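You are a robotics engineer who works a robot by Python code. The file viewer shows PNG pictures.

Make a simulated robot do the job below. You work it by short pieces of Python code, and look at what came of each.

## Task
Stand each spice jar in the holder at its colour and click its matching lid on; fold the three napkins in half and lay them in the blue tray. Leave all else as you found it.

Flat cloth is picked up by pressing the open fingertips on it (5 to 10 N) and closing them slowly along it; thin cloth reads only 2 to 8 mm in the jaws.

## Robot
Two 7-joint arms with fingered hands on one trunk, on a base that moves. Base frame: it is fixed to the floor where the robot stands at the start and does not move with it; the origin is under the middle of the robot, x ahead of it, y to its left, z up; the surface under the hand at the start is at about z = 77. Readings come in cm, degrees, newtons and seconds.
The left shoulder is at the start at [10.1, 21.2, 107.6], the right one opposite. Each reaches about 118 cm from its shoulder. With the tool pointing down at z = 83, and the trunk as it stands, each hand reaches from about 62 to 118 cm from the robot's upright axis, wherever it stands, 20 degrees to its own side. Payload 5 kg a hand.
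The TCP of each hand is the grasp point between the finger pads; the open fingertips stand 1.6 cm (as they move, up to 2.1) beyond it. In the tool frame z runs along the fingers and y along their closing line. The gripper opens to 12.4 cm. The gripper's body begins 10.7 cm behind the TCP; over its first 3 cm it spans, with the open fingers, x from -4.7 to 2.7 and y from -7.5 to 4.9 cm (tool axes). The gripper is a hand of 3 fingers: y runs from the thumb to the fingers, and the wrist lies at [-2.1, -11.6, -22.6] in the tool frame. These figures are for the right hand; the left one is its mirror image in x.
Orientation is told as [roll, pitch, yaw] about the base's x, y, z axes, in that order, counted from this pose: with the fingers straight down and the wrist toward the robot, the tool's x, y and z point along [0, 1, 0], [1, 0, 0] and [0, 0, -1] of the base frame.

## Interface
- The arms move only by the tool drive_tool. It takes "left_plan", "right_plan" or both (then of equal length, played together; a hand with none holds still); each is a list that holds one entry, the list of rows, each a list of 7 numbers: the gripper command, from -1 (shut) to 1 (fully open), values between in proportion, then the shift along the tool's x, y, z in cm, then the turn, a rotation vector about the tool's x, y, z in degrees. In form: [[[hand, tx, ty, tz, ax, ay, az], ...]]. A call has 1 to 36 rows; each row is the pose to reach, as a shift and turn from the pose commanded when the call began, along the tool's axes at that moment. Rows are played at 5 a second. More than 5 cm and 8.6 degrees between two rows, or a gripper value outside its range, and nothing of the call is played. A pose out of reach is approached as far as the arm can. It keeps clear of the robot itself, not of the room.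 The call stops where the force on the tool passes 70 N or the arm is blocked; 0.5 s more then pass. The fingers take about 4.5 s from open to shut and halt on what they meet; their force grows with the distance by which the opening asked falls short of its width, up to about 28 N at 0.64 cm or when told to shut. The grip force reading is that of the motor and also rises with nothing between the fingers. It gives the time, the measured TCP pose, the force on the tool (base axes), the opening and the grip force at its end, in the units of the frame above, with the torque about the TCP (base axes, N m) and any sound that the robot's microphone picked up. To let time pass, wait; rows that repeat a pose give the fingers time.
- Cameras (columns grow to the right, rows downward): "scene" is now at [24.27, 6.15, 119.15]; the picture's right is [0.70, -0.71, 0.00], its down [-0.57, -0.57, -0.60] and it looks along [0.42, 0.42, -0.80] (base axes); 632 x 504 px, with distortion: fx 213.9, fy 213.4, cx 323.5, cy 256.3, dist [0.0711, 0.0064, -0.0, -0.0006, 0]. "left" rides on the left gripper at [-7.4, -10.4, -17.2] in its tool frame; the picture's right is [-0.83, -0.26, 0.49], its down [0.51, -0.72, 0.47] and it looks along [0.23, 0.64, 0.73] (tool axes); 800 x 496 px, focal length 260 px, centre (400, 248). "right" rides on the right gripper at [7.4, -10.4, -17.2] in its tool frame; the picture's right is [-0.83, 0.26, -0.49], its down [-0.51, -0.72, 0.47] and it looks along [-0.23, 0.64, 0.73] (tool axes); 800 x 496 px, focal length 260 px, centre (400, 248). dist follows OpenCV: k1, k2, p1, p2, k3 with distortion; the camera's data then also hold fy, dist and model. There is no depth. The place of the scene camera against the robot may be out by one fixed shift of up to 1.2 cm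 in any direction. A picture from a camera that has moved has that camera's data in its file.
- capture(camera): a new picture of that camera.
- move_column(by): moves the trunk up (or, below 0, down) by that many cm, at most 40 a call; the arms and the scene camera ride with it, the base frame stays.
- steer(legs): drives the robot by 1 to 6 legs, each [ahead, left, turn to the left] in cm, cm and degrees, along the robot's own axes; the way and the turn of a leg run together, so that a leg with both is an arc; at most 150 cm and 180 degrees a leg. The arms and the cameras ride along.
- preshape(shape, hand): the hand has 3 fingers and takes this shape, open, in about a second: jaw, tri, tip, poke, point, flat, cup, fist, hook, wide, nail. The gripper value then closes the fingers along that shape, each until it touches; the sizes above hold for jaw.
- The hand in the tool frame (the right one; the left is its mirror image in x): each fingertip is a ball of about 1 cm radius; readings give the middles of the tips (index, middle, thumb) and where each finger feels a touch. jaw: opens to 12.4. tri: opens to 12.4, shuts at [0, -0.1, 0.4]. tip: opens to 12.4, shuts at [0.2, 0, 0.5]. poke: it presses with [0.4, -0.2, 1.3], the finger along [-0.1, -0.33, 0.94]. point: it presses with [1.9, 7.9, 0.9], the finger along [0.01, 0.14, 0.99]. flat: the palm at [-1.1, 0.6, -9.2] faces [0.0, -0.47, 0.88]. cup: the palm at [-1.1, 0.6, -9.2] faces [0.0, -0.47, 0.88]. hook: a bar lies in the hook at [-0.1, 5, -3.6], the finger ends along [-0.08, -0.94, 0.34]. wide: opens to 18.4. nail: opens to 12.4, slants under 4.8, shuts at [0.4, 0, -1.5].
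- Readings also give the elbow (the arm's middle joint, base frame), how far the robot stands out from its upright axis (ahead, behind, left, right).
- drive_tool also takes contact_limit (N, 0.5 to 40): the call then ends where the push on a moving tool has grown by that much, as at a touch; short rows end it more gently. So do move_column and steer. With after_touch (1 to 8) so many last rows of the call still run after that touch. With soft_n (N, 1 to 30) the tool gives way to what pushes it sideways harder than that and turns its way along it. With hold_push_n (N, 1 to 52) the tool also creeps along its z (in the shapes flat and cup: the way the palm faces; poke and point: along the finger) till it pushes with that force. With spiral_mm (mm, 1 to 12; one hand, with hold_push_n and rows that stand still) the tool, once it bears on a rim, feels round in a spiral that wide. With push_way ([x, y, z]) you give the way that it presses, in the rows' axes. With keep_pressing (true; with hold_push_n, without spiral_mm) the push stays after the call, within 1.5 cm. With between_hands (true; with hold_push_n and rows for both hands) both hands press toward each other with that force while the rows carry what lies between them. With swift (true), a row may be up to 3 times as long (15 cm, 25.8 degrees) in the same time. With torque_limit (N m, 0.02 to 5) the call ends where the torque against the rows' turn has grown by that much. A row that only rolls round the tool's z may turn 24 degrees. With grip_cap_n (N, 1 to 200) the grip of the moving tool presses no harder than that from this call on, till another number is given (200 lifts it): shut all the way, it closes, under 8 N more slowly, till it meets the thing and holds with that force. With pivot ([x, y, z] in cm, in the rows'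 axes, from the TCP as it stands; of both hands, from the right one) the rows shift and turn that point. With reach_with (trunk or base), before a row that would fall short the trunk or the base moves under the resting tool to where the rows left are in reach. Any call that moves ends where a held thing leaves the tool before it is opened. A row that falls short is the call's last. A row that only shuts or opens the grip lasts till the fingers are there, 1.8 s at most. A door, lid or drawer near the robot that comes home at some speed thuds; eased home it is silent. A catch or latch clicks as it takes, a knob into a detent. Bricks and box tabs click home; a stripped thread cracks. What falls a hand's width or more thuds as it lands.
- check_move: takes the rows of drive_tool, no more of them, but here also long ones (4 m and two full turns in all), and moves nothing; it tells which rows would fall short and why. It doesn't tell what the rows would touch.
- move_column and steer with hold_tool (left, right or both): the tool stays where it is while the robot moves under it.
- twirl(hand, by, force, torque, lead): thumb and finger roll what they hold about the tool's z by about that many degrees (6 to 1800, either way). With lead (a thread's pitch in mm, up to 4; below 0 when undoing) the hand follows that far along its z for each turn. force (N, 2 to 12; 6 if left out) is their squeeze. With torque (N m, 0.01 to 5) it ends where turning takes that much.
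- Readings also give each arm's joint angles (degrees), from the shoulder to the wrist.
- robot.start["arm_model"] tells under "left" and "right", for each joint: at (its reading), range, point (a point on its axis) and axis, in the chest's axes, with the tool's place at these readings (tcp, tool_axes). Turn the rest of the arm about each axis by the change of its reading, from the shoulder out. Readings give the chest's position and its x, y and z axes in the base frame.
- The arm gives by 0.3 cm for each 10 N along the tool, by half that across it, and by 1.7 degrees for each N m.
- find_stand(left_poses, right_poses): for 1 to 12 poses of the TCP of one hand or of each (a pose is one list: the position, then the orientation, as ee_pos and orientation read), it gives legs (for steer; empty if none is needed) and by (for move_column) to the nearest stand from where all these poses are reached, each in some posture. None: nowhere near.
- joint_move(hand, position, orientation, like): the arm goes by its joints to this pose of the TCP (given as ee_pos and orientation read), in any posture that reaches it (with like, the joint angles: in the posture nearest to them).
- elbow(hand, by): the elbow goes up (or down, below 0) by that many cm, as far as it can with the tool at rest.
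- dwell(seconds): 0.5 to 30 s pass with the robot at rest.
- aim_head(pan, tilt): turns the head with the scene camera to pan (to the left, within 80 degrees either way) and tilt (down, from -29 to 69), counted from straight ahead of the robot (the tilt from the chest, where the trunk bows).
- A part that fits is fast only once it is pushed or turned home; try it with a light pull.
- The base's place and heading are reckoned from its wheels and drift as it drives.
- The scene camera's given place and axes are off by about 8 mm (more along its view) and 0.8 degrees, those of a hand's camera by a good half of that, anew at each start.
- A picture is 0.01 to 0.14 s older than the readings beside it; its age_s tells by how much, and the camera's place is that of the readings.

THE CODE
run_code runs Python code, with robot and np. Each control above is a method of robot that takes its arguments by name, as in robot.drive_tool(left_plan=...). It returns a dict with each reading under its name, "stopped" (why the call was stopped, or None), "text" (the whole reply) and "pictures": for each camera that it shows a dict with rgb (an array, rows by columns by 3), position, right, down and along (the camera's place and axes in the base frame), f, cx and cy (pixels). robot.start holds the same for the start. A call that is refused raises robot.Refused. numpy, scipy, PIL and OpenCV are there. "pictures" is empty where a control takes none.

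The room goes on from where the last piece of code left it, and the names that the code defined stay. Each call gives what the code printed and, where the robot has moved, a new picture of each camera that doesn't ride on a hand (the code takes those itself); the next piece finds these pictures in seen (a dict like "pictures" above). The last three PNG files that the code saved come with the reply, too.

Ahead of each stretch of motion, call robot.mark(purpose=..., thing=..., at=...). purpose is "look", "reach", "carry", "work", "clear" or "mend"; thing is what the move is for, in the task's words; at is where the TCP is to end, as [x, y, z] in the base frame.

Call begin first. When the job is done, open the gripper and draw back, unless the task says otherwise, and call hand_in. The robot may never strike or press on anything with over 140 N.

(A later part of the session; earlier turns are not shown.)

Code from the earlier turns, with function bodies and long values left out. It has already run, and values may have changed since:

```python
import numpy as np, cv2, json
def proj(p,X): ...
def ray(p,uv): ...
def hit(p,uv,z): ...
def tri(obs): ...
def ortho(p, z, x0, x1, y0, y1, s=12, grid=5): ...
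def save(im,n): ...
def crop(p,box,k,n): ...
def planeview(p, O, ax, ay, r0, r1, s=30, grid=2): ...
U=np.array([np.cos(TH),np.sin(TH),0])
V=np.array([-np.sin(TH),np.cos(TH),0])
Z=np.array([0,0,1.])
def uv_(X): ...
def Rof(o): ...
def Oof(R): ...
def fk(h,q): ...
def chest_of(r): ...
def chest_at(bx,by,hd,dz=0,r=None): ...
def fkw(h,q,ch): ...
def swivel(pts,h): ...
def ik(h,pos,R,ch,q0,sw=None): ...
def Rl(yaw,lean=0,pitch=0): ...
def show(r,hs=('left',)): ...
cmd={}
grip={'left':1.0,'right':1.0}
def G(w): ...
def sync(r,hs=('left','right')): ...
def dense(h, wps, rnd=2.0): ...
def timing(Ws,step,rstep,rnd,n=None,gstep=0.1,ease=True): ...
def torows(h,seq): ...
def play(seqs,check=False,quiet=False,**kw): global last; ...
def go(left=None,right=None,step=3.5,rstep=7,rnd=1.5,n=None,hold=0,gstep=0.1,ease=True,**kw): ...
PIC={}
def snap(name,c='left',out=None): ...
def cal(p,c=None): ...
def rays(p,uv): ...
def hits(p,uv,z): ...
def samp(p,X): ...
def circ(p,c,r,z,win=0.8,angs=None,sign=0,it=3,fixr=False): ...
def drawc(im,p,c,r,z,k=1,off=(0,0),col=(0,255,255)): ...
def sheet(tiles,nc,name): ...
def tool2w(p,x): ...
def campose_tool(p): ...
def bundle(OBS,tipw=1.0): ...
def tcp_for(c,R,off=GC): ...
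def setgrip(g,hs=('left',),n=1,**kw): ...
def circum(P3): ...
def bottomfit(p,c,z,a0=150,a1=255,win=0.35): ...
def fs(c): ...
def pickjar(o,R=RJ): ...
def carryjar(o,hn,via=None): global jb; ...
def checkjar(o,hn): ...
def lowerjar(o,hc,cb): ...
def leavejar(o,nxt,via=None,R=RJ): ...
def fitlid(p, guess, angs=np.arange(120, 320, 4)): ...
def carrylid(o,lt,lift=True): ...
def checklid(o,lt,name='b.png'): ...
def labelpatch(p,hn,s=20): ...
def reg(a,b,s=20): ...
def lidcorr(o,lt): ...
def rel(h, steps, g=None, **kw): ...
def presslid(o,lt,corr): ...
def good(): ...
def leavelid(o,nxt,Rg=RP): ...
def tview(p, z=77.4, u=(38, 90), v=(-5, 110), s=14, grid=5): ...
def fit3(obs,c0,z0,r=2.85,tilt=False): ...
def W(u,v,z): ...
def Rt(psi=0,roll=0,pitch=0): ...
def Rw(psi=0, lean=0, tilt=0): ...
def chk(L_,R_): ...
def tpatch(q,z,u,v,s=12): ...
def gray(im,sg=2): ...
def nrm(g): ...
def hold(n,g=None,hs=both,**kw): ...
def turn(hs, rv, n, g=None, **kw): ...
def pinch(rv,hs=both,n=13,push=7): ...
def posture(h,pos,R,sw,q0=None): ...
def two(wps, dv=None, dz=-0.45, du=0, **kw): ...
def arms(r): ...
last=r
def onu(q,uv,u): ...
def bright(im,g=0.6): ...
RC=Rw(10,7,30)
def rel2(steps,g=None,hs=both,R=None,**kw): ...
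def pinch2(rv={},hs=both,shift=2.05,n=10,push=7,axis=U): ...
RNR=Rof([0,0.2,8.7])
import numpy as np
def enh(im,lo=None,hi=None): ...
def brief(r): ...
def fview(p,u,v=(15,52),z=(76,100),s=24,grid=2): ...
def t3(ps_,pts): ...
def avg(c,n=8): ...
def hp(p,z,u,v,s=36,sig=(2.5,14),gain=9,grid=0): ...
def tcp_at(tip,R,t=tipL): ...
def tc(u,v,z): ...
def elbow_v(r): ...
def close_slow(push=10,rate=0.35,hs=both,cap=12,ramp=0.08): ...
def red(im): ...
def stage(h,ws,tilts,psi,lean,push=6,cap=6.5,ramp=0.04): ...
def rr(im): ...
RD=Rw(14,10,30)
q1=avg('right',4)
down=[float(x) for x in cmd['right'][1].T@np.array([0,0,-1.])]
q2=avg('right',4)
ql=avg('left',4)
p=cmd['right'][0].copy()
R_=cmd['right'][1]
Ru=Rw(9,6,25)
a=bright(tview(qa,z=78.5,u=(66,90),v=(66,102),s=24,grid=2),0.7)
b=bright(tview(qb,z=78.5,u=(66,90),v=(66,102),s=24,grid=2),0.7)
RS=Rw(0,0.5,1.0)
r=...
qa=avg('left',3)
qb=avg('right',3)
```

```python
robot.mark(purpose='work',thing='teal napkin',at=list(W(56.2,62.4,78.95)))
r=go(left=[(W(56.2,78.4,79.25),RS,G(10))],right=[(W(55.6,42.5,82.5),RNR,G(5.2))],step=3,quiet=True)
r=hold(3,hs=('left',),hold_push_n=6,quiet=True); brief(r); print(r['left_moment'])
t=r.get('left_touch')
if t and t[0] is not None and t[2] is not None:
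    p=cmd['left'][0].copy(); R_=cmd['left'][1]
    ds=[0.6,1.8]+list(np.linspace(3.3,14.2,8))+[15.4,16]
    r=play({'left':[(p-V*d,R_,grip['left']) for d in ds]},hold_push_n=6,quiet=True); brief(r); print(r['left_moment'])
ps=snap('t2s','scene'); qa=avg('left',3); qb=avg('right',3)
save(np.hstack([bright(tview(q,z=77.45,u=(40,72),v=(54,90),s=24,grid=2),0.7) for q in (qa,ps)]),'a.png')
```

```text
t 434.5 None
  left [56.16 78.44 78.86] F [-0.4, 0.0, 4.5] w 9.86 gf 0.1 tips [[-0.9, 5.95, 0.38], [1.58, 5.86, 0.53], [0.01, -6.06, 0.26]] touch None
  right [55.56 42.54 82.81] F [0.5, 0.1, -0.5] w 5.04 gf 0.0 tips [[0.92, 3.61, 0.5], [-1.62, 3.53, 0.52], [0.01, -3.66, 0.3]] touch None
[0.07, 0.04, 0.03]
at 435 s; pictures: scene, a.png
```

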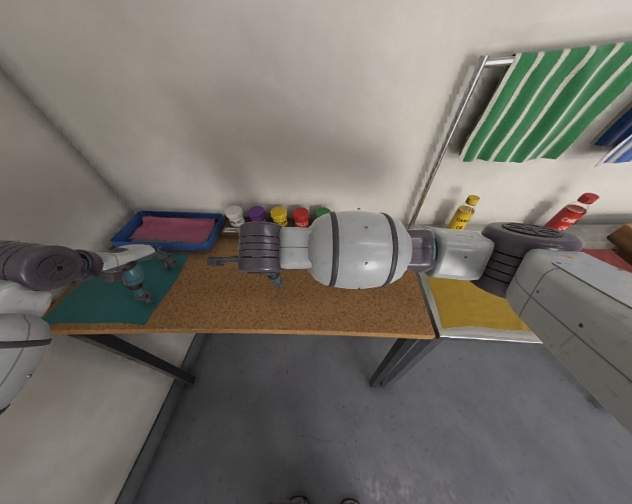

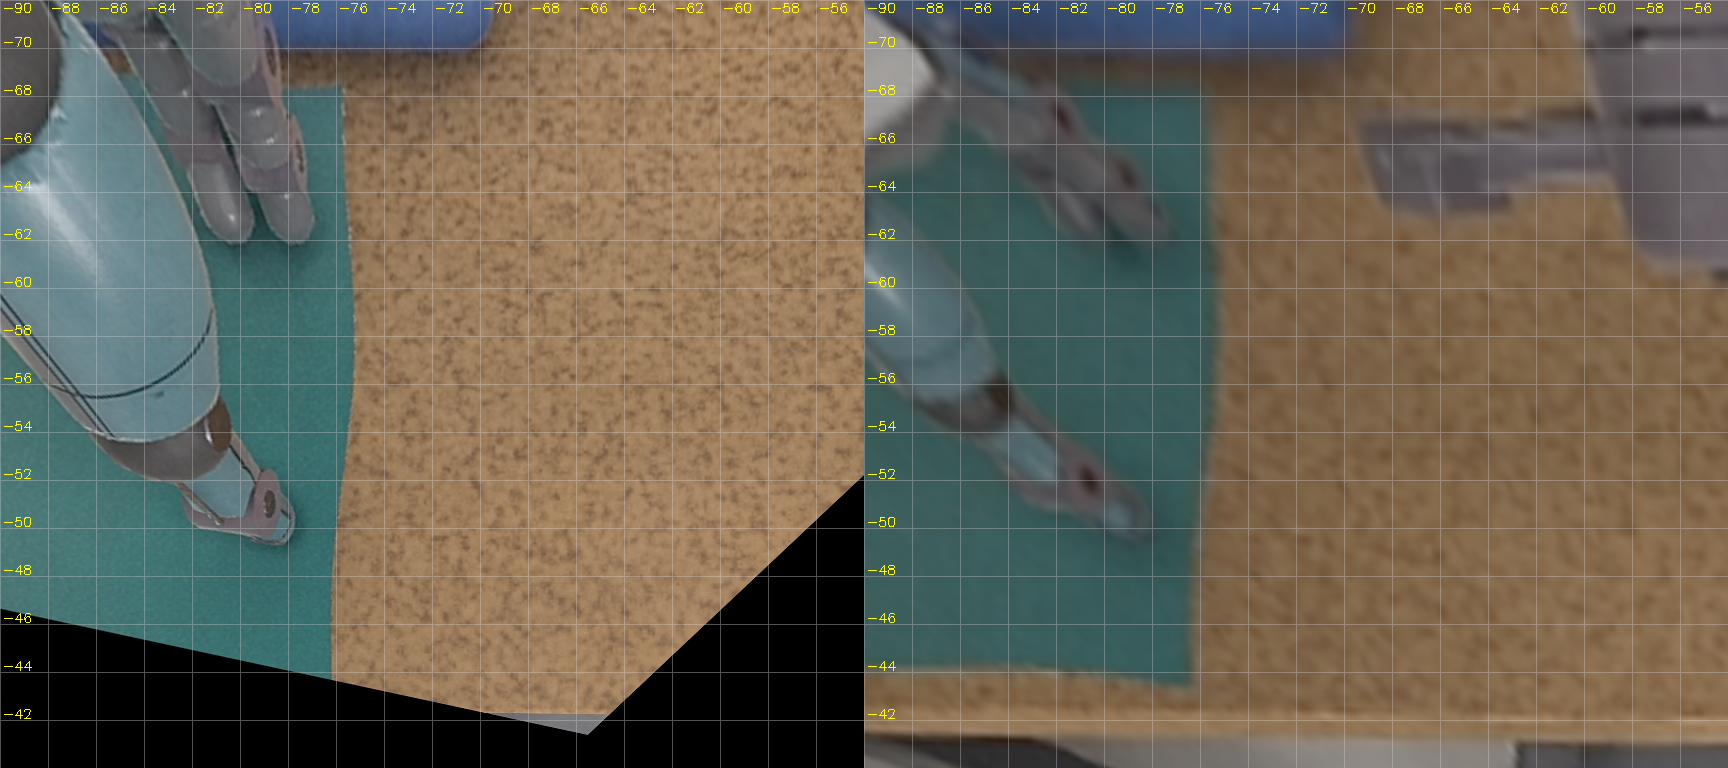

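```python
robot.mark(purpose='work',thing='teal napkin',at=list(W(56.2,62.4,78.9)))
p=cmd['left'][0].copy(); R_=cmd['left'][1]
ds=[0.5,1.6]+list(np.linspace(3.1,14.2,8))+[15.4,16]
r=play({'left':[(p-V*d,R_,grip['left']) for d in ds]},hold_push_n=6,quiet=True); brief(r); print(r['left_moment'])
ps=snap('t3s','scene'); qa=avg('left',3); qb=avg('right',3)
save(np.hstack([bright(tview(q,z=77.45,u=(40,72),v=(54,90),s=24,grid=2),0.7) for q in (qa,ps)]),'a.png')
save(np.vstack([qa['rgb'],qb['rgb']]),'b.png')
```

```text
t 437.4 None
  left [56.16 62.67 78.9 ] F [-0.2, 3.7, 6.3] w 8.82 gf 0.8 tips [[-0.85, 5.15, 0.57], [1.58, 5.22, 0.54], [0.41, -5.64, 0.38]] touch [None, [1.07, 5.22, 1.64], [-0.09, -6.3, 1.51]]
  right [55.55 42.57 82.81] F [0.5, 0.0, -0.5] w 5.04 gf 0.0 tips [[0.92, 3.61, 0.5], [-1.62, 3.53, 0.52], [0.01, -3.66, 0.3]] touch None
[0.11, 0.21, -0.08]
at 438 s; pictures: scene, a.png, b.png
```

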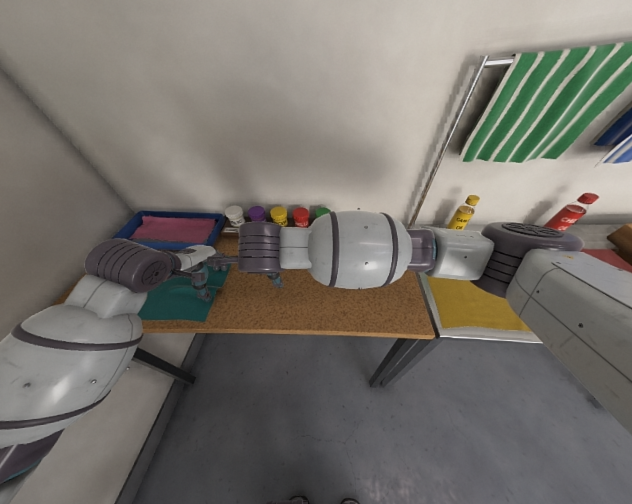

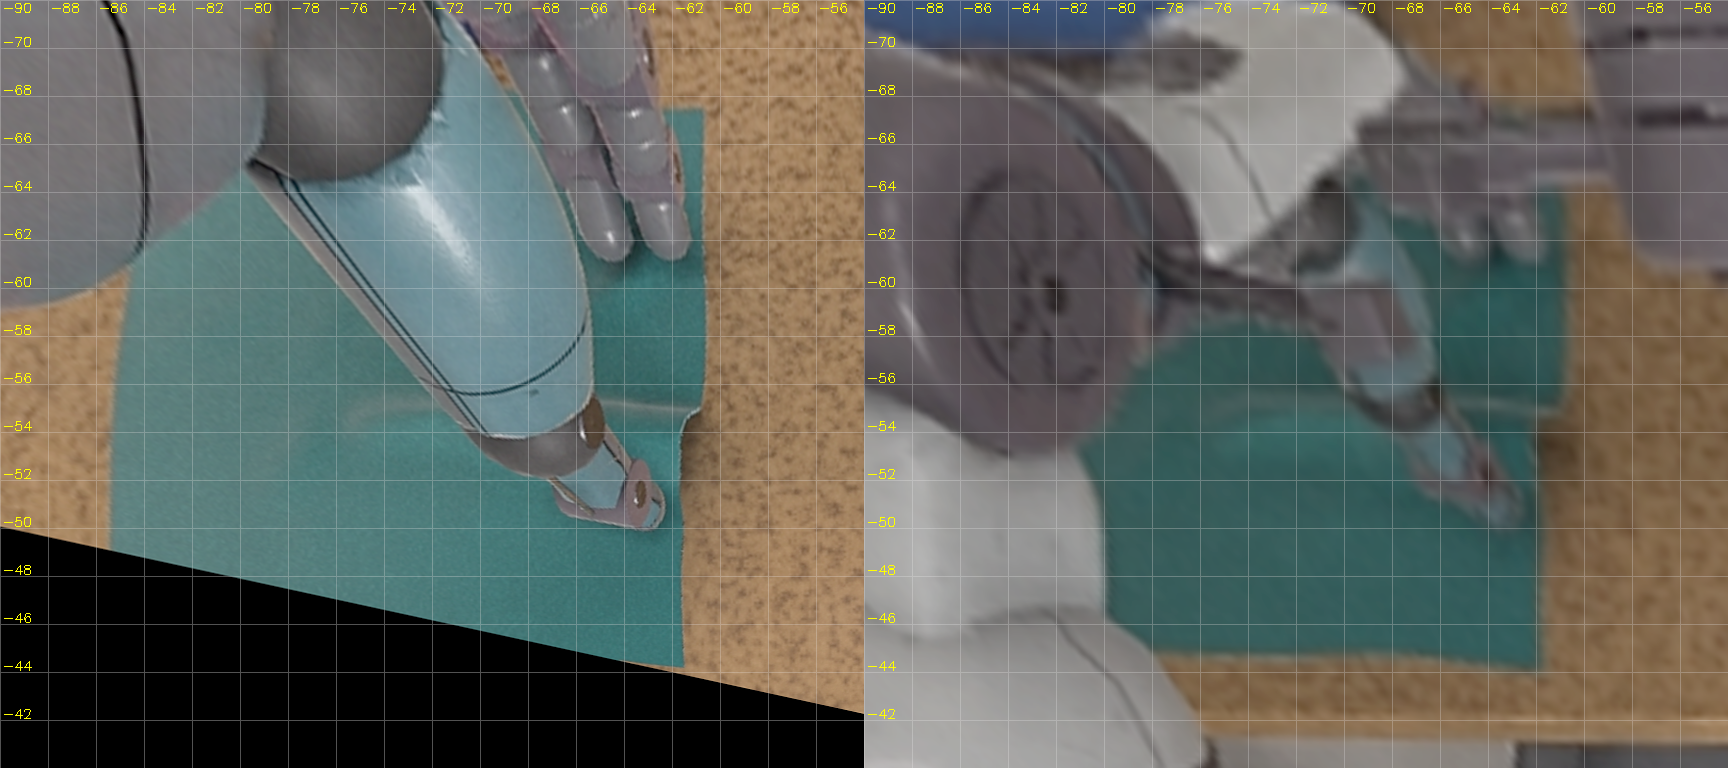

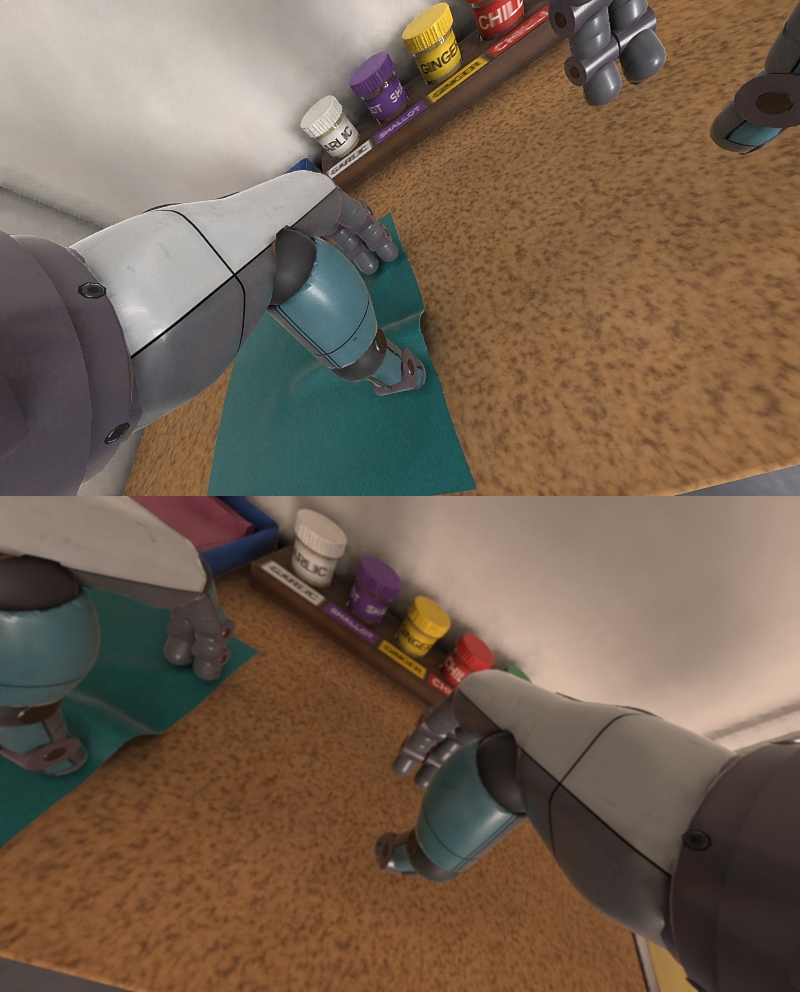

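```python
robot.mark(purpose='work',thing='teal napkin',at=list(W(56.2,62.7,78.95)))
p=cmd['left'][0].copy(); R_=cmd['left'][1]
r=play({'left':[(p,R_,G(x)) for x in (10.0,10.5,10.8,10.8)]},hold_push_n=3.5,quiet=True); brief(r)
w=5.2
RTL=Rw(-1.0,0.8,0.9); RTR=Rw(-1.0,0,0.1)
robot.mark(purpose='reach',thing='teal napkin',at=list(W(55,82.3,78.95)))
r=go(left=[(W(56.2,63.5,81.8),RS,G(10)),(W(55.3,80.5,82.2),RTL,G(w+0.5)),(W(55,82.3,81.3),RTL,G(w))],
     right=[(W(55.6,43.3,82.5),RNR,G(w)),(W(55.0,61.3,81.9),RTR,G(w)),(W(54.7,63.4,80.9),RTR,G(w))],step=2.6,rnd=1,gstep=0.09,quiet=True); brief(r); arms(r)
qa=avg('left',4); qb=avg('right',4); ps=snap('t4s','scene'); PIC['t4l']=qa; PIC['t4r']=qb
save(np.hstack([bright(tview(q,z=77.45,u=(40,72),v=(56,90),s=24,grid=2),0.7) for q in (qa,qb)]),'a.png')
```

```text
t 439.4 None
  left [56.19 62.46 78.85] F [0.4, 0.0, 3.7] w 10.84 gf 0.1 tips [[-0.81, 6.41, 0.49], [1.53, 6.43, 0.52], [-0.01, -6.79, 0.31]] touch None
  right [55.57 42.55 82.8 ] F [0.6, 0.1, -0.6] w 5.04 gf 0.1 tips [[0.92, 3.61, 0.5], [-1.62, 3.53, 0.52], [0.01, -3.66, 0.3]] touch None
t 442.3 None
  left [55.02 82.3  81.12] F [-0.6, -0.5, 0.4] w 5.22 gf 0.0 tips [[-0.78, 3.45, 0.44], [1.49, 3.51, 0.49], [0.0, -3.79, 0.39]] touch None
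  right [54.67 63.47 81.1 ] F [0.4, 0.3, -0.7] w 5.04 gf 0.0 tips [[0.92, 3.61, 0.5], [-1.62, 3.53, 0.52], [0.01, -3.66, 0.3]] touch None
left tcp [55.02 82.3  81.12] swivel 50 elbow [ 1. 85. 90.] bulge [27. 85. 97.] wrist [ 43.  84. 104.]
right tcp [54.67 63.47 81.1 ] swivel 69 elbow [ 45.  17. 102.] bulge [ 45.  45. 102.] wrist [ 43.  62. 104.]
at 442 s; pictures: scene, a.png
```

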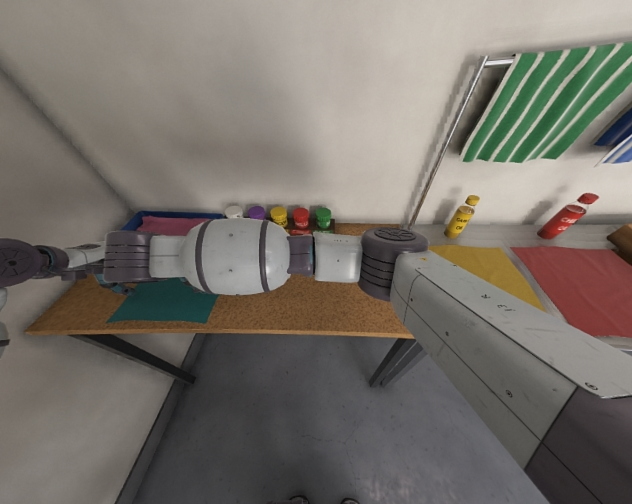

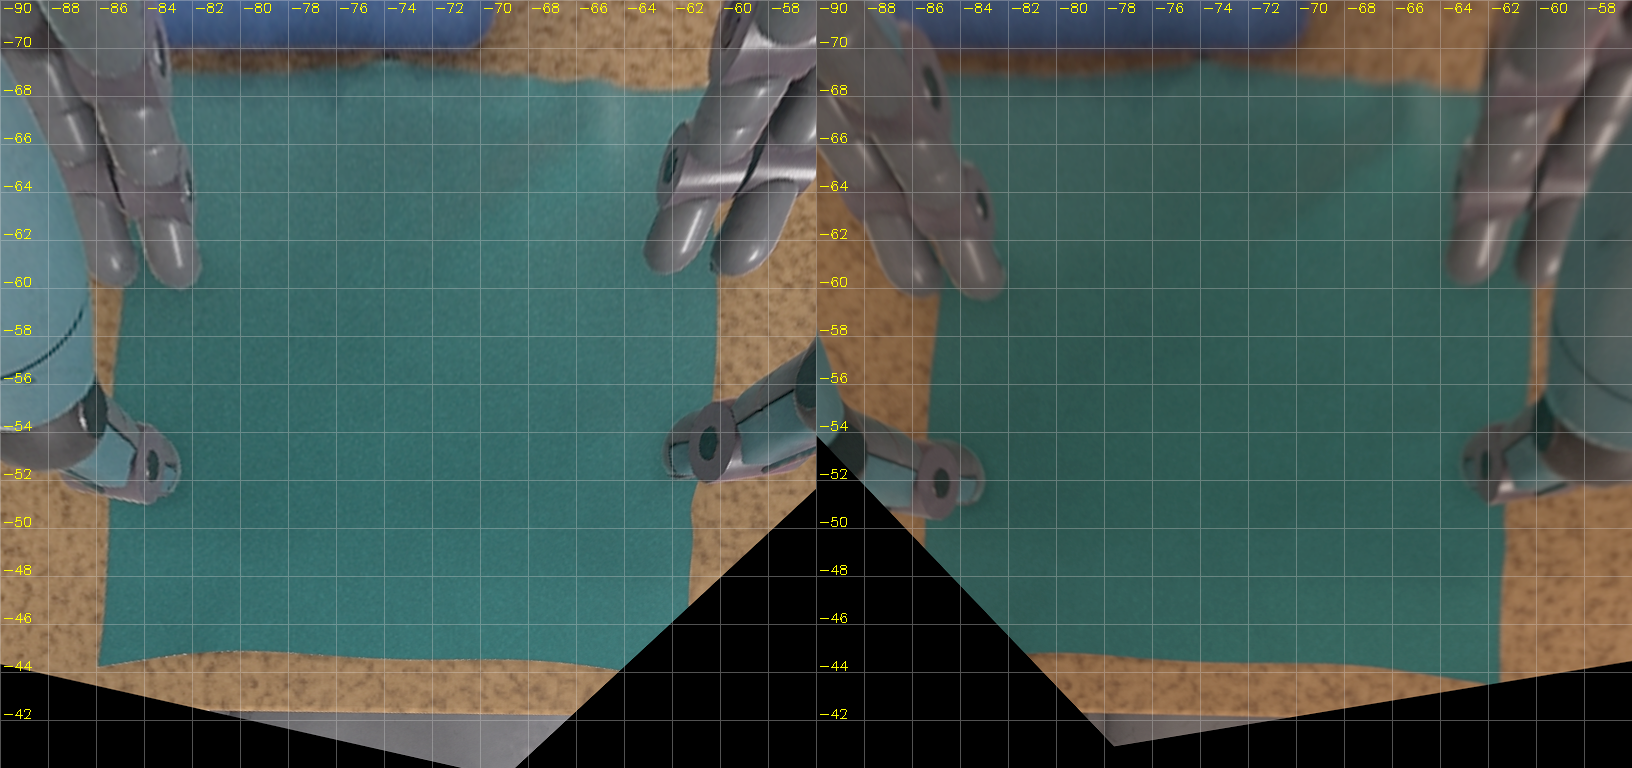

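```python
PS=-2.4
TL=lambda t:Rw(PS,0.8,t); TR=lambda t:Rw(PS,0,t)
robot.mark(purpose='reach',thing='teal napkin',at=list(W(55.4,82.3,78.95)))
r=go(left=[(W(55.4,82.3,79.25),TL(0.9),G(w))],right=[(W(54.6,63.4,78.9),TR(0.2),G(w))],step=0.8,quiet=True)
r=hold(4,hold_push_n=7,grip_cap_n=8,quiet=True); brief(r); print(r['left_moment'],r['right_moment'])
pl0=snap('t5l','left')
robot.mark(purpose='work',thing='teal napkin',at=list(W(55.4,82.3,78.9)))
def stage2(ws,tl,tr,push=7,cap=8,ramp=0.04):
    pL=cmd['left'][0].copy(); pR=cmd['right'][0].copy()
    r=play({'left':[(pL-Z*ramp*(i+1),TL(t),G(x)) for i,(x,t) in enumerate(zip(ws,tl))],
            'right':[(pR-Z*ramp*(i+1),TR(t),G(x)) for i,(x,t) in enumerate(zip(ws,tr))]},hold_push_n=push,grip_cap_n=cap,quiet=True)
    brief(r); print(r['left_moment'],r['right_moment'],r['left_orientation'],r['right_orientation']); return r
r=stage2(np.linspace(w,2.4,9)[1:],np.linspace(0.9,1.3,9)[1:],np.linspace(0.2,0.6,9)[1:])
pl=snap('t6l','left')
save(np.hstack([bright(tview(q,z=77.45,u=(40,72),v=(56,90),s=24,grid=2),0.7) for q in (pl0,pl)]),'a.png')
```

```text
t 445.1 None
  left [55.3  82.29 78.97] F [0.0, -0.9, 6.5] w 5.15 gf 0.2 tips [[-0.77, 3.5, 0.61], [1.47, 3.56, 0.41], [0.0, -3.78, 0.4]] touch [None, None, [-0.5, -4.22, 1.58]]
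  right [54.56 63.45 78.62] F [1.9, 0.3, 6.6] w 5.11 gf 0.1 tips [[0.92, 3.61, 0.5], [-1.62, 3.53, 0.52], [0.01, -3.66, 0.3]] touch [[1.45, 3.79, 1.61], None, None]
[0.02, 0.26, 0.06] [0.0, -0.14, 0.02]
t 446.4 stopped in row 4 (right hand): the held thing left the tool; the commanded pose is now the measured one
  left [55.31 82.25 78.9 ] F [0.7, 0.2, 2.4] w 3.82 gf 7.7 tips [[-0.79, 2.62, 0.38], [1.5, 2.91, 0.4], [-0.11, -2.27, 0.23]] touch None
  right [54.67 63.52 78.53] F [0.3, -0.3, 0.6] w 3.85 gf 7.8 tips [[0.84, 2.63, 0.38], [-1.59, 2.74, 0.43], [0.05, -2.27, 0.22]] touch [None, None, [0.59, -2.58, 1.47]]
[0.04, -0.05, 0.04] [0.1, 0.01, 0.04] [1.0, -0.4, 6.2] [0.1, -0.4, 6.0]
at 446 s; pictures: scene, a.png
```

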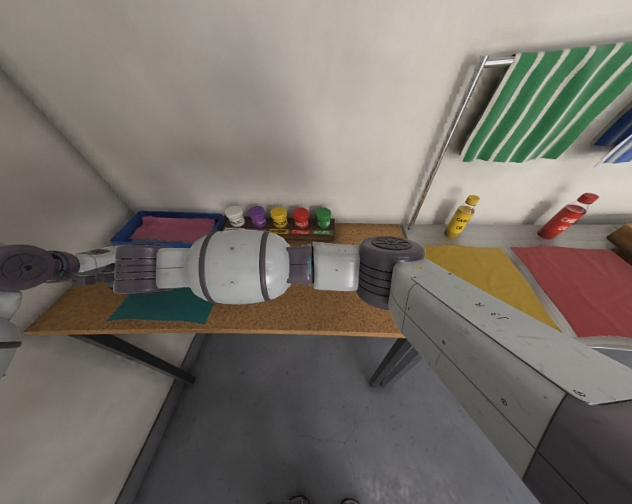

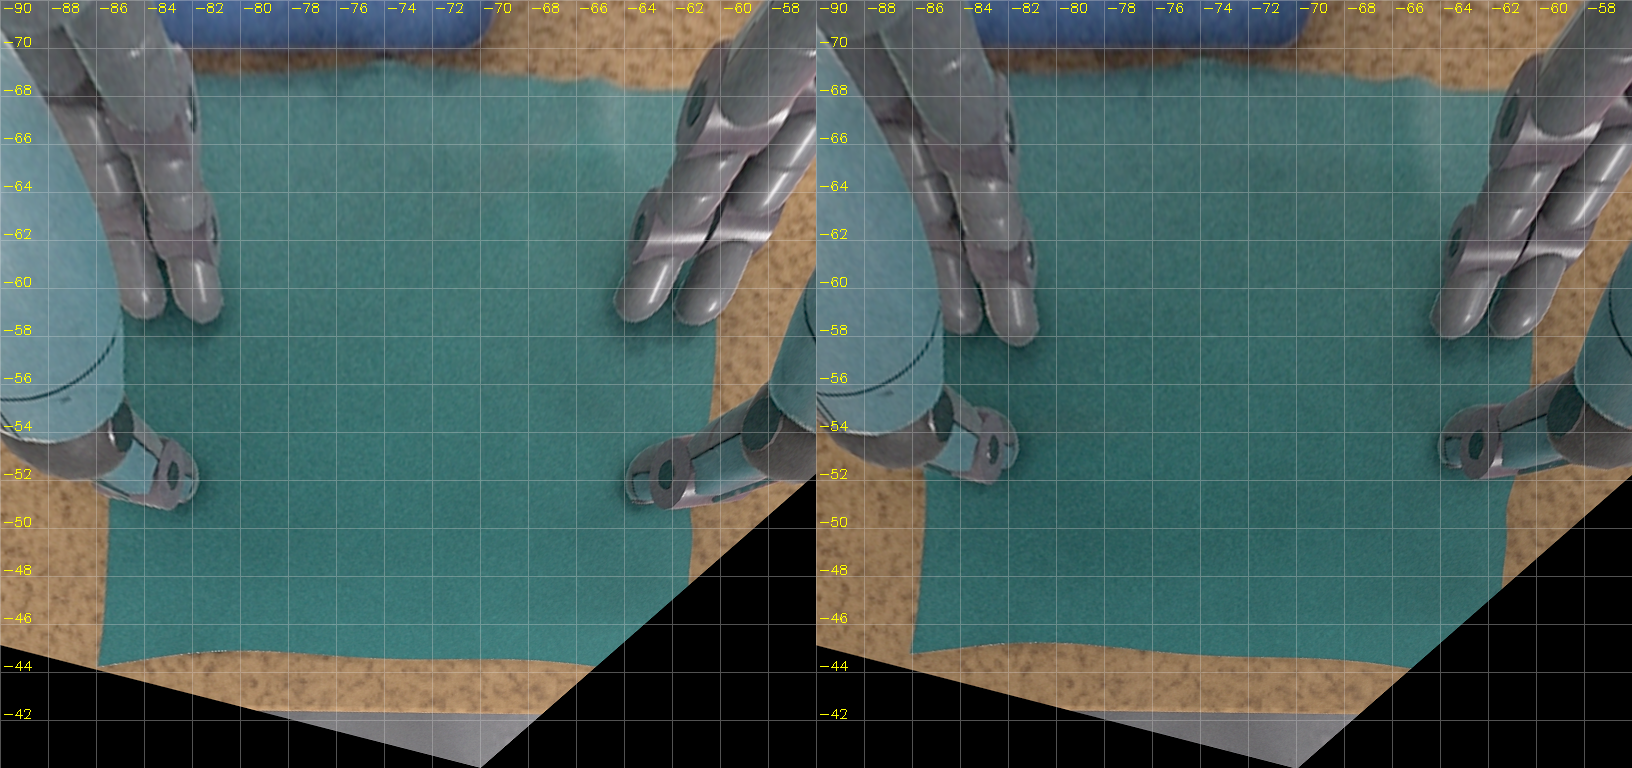

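```python
grip['left']=grip['right']=G(3.4)
r=hold(3,hold_push_n=10,grip_cap_n=11,quiet=True); brief(r); print(r['left_moment'],r['right_moment'])
ws=[3.0,2.6,2.2,1.8,1.4,1.4]
r=stage2(ws,np.linspace(1.2,2.0,6),np.linspace(0.5,1.2,6),push=10,cap=11,ramp=0.06)
pl=snap('t7l','left'); pr=snap('t7r','right')
save(np.hstack([bright(tview(q,z=77.45,u=(40,72),v=(56,90),s=24,grid=2),0.7) for q in (pl,pr)]),'a.png')
```

```text
t 447.9 None
  left [55.32 82.24 78.92] F [1.9, -1.4, 11.6] w 2.88 gf 0.7 tips [[-0.83, 2.24, 0.55], [1.52, 2.45, 0.43], [0.04, -2.18, 0.29]] touch [[-1.33, 2.31, 1.55], None, [-0.52, -2.43, 1.64]]
  right [54.81 63.5  78.57] F [3.9, 1.3, 8.4] w 2.81 gf 0.8 tips [[0.81, 2.29, 0.57], [-1.63, 2.28, 0.41], [0.18, -2.02, 0.19]] touch [[1.28, 2.36, 1.62], None, [0.54, -2.32, 1.51]]
[0.0, -0.15, 0.07] [0.13, -0.17, -0.01]
t 450.0 stopped in row 6 (right hand): the held thing left the tool; the commanded pose is now the measured one
  left [55.43 82.37 78.79] F [0.0, -0.5, 1.0] w 1.4 gf 10.7 tips [[-0.8, 1.1, 0.28], [1.47, 1.54, 0.42], [-0.11, -0.65, 0.13]] touch None
  right [54.96 63.57 78.47] F [0.1, 0.1, -0.5] w 1.58 gf 10.8 tips [[0.8, 1.13, 0.32], [-1.54, 1.59, 0.27], [0.18, -0.9, -0.01]] touch None
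[0.07, 0.02, 0.04] [0.02, -0.04, 0.0] [0.7, -2.3, 6.5] [0.1, -1.3, 6.1]
at 450 s; pictures: scene, a.png
```

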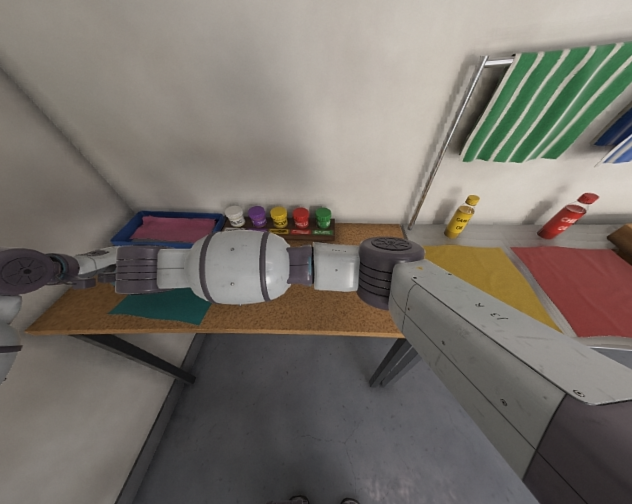

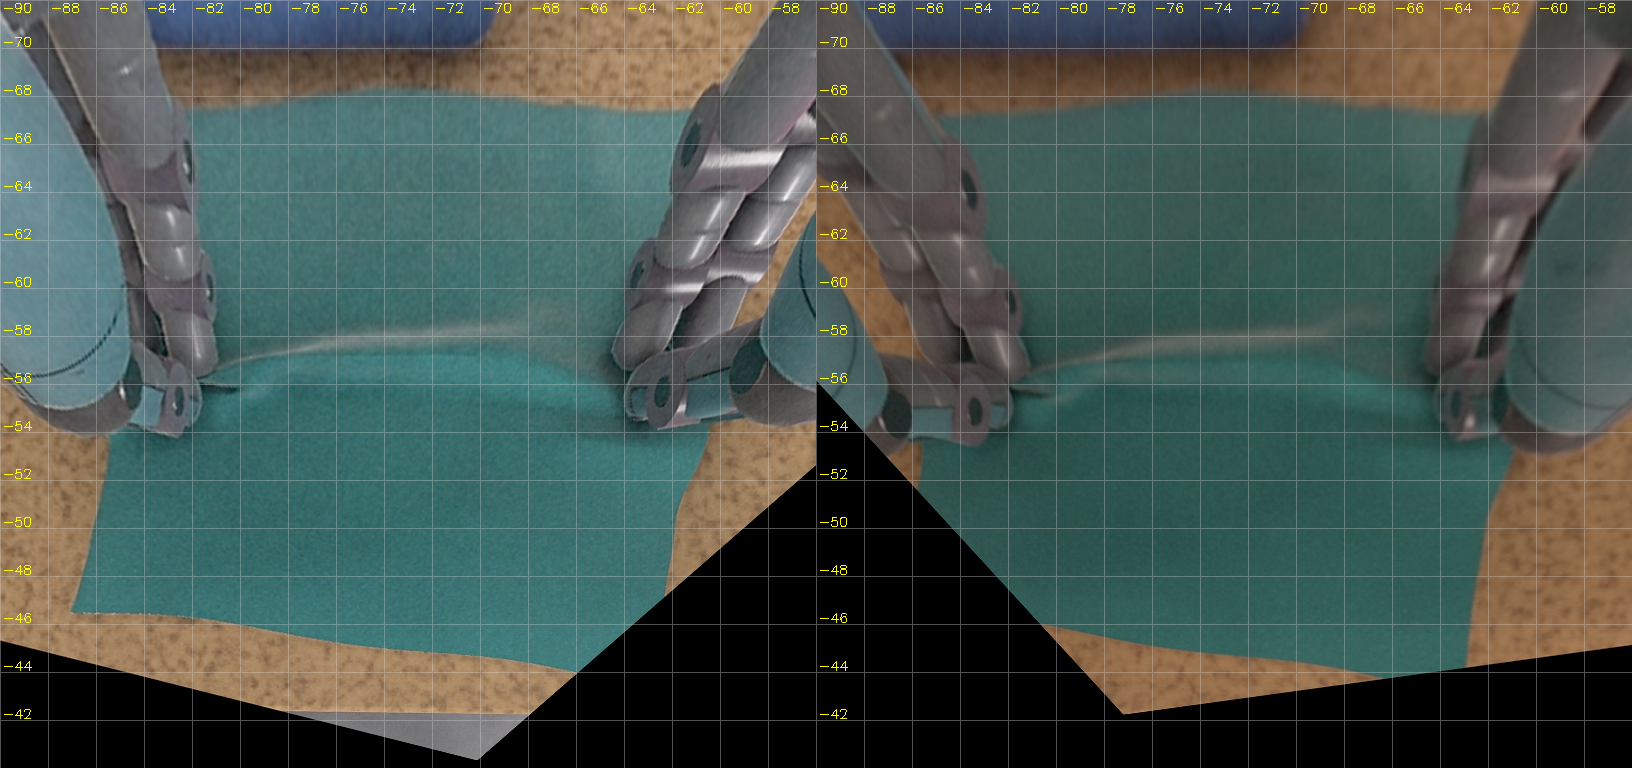

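```python
grip['left']=G(1.2); grip['right']=G(1.3)
robot.mark(purpose='work',thing='teal napkin',at=list(W(55.4,82.35,78.8)))
p=cmd['left'][0].copy(); R_=cmd['left'][1]
r=play({'left':[(p,R_,G(0.7)),(p,R_,-1),(p,R_,-1)]},hold_push_n=5,grip_cap_n=14,quiet=True); brief(r)
w=4.5
robot.mark(purpose='mend',thing='teal napkin',at=list(W(54.1,63.6,78.6)))
r=go(right=[(W(54.8,63.6,79.7),TR(1.0),G(2.2)),(W(54.1,63.7,79.9),TR(1.0),G(w)),(W(54.1,63.7,78.85),TR(1.0),G(w))],step=0.7,rnd=0.3,gstep=0.1,quiet=True)
r=hold(4,hs=('right',),hold_push_n=10,grip_cap_n=12,quiet=True); brief(r); print(r['right_moment'])
pl0=snap('t8l','left')
robot.mark(purpose='work',thing='teal napkin',at=list(W(54.1,63.7,78.6)))
r=stage('right',np.linspace(w,2.4,7)[1:],np.linspace(1.0,1.8,7)[1:],PS,0,push=10,cap=12,ramp=0.06)
pl=snap('t9l','left'); pr=snap('t9r','right')
save(np.hstack([bright(tview(q,z=77.45,u=(40,72),v=(56,90),s=24,grid=2),0.7) for q in (pl0,pl)]),'a.png')
```

```text
t 451.9 None
  left [55.54 82.29 78.82] F [-0.3, 0.0, 4.9] w 0.5 gf 14.0 tips [[-0.72, 0.78, 0.36], [1.54, 0.8, 0.24], [0.07, -0.55, 0.03]] touch None
  right [55.01 63.46 78.63] F [1.5, 0.4, 1.7] w 1.01 gf 0.8 tips [[0.75, 1.25, 0.36], [-1.59, 1.64, 0.44], [0.12, -1.18, 0.26]] touch [None, None, [0.48, -1.62, 1.59]]
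t 455.1 None
  left [55.53 82.29 78.82] F [0.7, 0.9, 4.3] w 0.5 gf 13.5 tips [[-0.72, 0.78, 0.36], [1.54, 0.8, 0.24], [0.07, -0.55, 0.03]] touch None
  right [54.14 63.66 78.65] F [0.0, -1.3, 9.9] w 4.46 gf 0.1 tips [[0.76, 3.2, 0.5], [-1.58, 3.23, 0.53], [-0.08, -3.35, 0.33]] touch [None, None, [0.32, -3.73, 1.59]]
[-0.04, 0.24, 0.03]
456.8 None [53.8  63.74 78.61] [0.0, -1.4, 6.8] F [-7.1, -1.1, 11.0] M [0.02, 0.44, 0.07] w 2.41 9.7 [[0.8, 1.38, 0.33], [-1.52, 1.95, 0.34], [0.06, -1.98, 0.22]] [None, None, [0.51, -2.26, 1.53]]
at 457 s; pictures: scene, a.png
```

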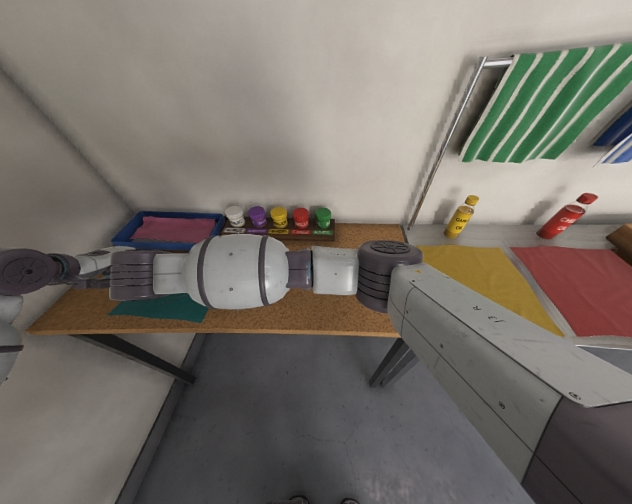

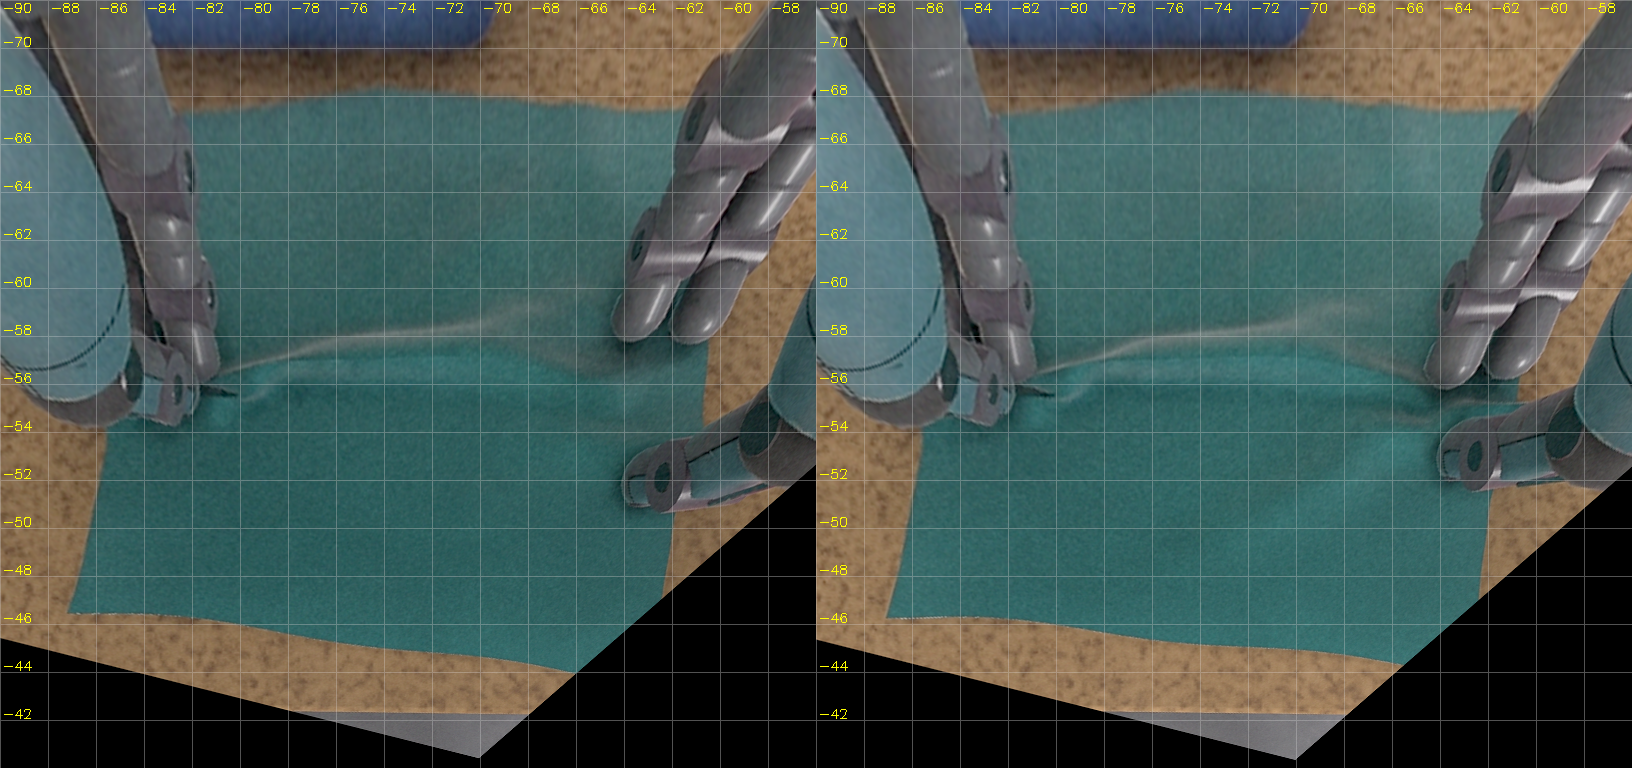

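```python
r=stage('right',[2.4,2.4,2.0,1.6,1.2,0.8],[0.6,0.0,0.2,0.5,0.8,1.0],PS,0,push=10,cap=13,ramp=0.05)
qa=avg('left',6); qb=avg('right',6)
def gg(im): 
    g=im[...,1].astype(float); lo,hi=np.percentile(g,1),np.percentile(g,99); return np.clip((g-lo)/(hi-lo)*255,0,255).astype(np.uint8)
save(np.vstack([np.hstack([gg(crop(qa,(340,250,480,350),6,None)),gg(crop(qb,(90,130,230,230),6,None))]),np.hstack([gg(crop(qa,(560,130,700,230),6,None)),gg(crop(qb,(330,260,470,360),6,None))])]),'a.png')
save(np.hstack([bright(tview(q,z=77.45,u=(40,72),v=(56,90),s=24,grid=2),0.7) for q in (qa,qb)]),'b.png')
```

```text
458.7 None [54.15 63.67 78.36] [0.0, -1.6, 6.2] F [0.4, 1.0, 7.1] M [0.02, -0.04, 0.03] w 1.3 12.9 [[0.81, 0.79, 0.22], [-1.52, 1.26, 0.36], [0.13, -0.67, 0.01]] [[1.18, 0.64, 1.22], None, [0.56, -0.66, 0.96]]
at 459 s; pictures: scene, a.png, b.png
```

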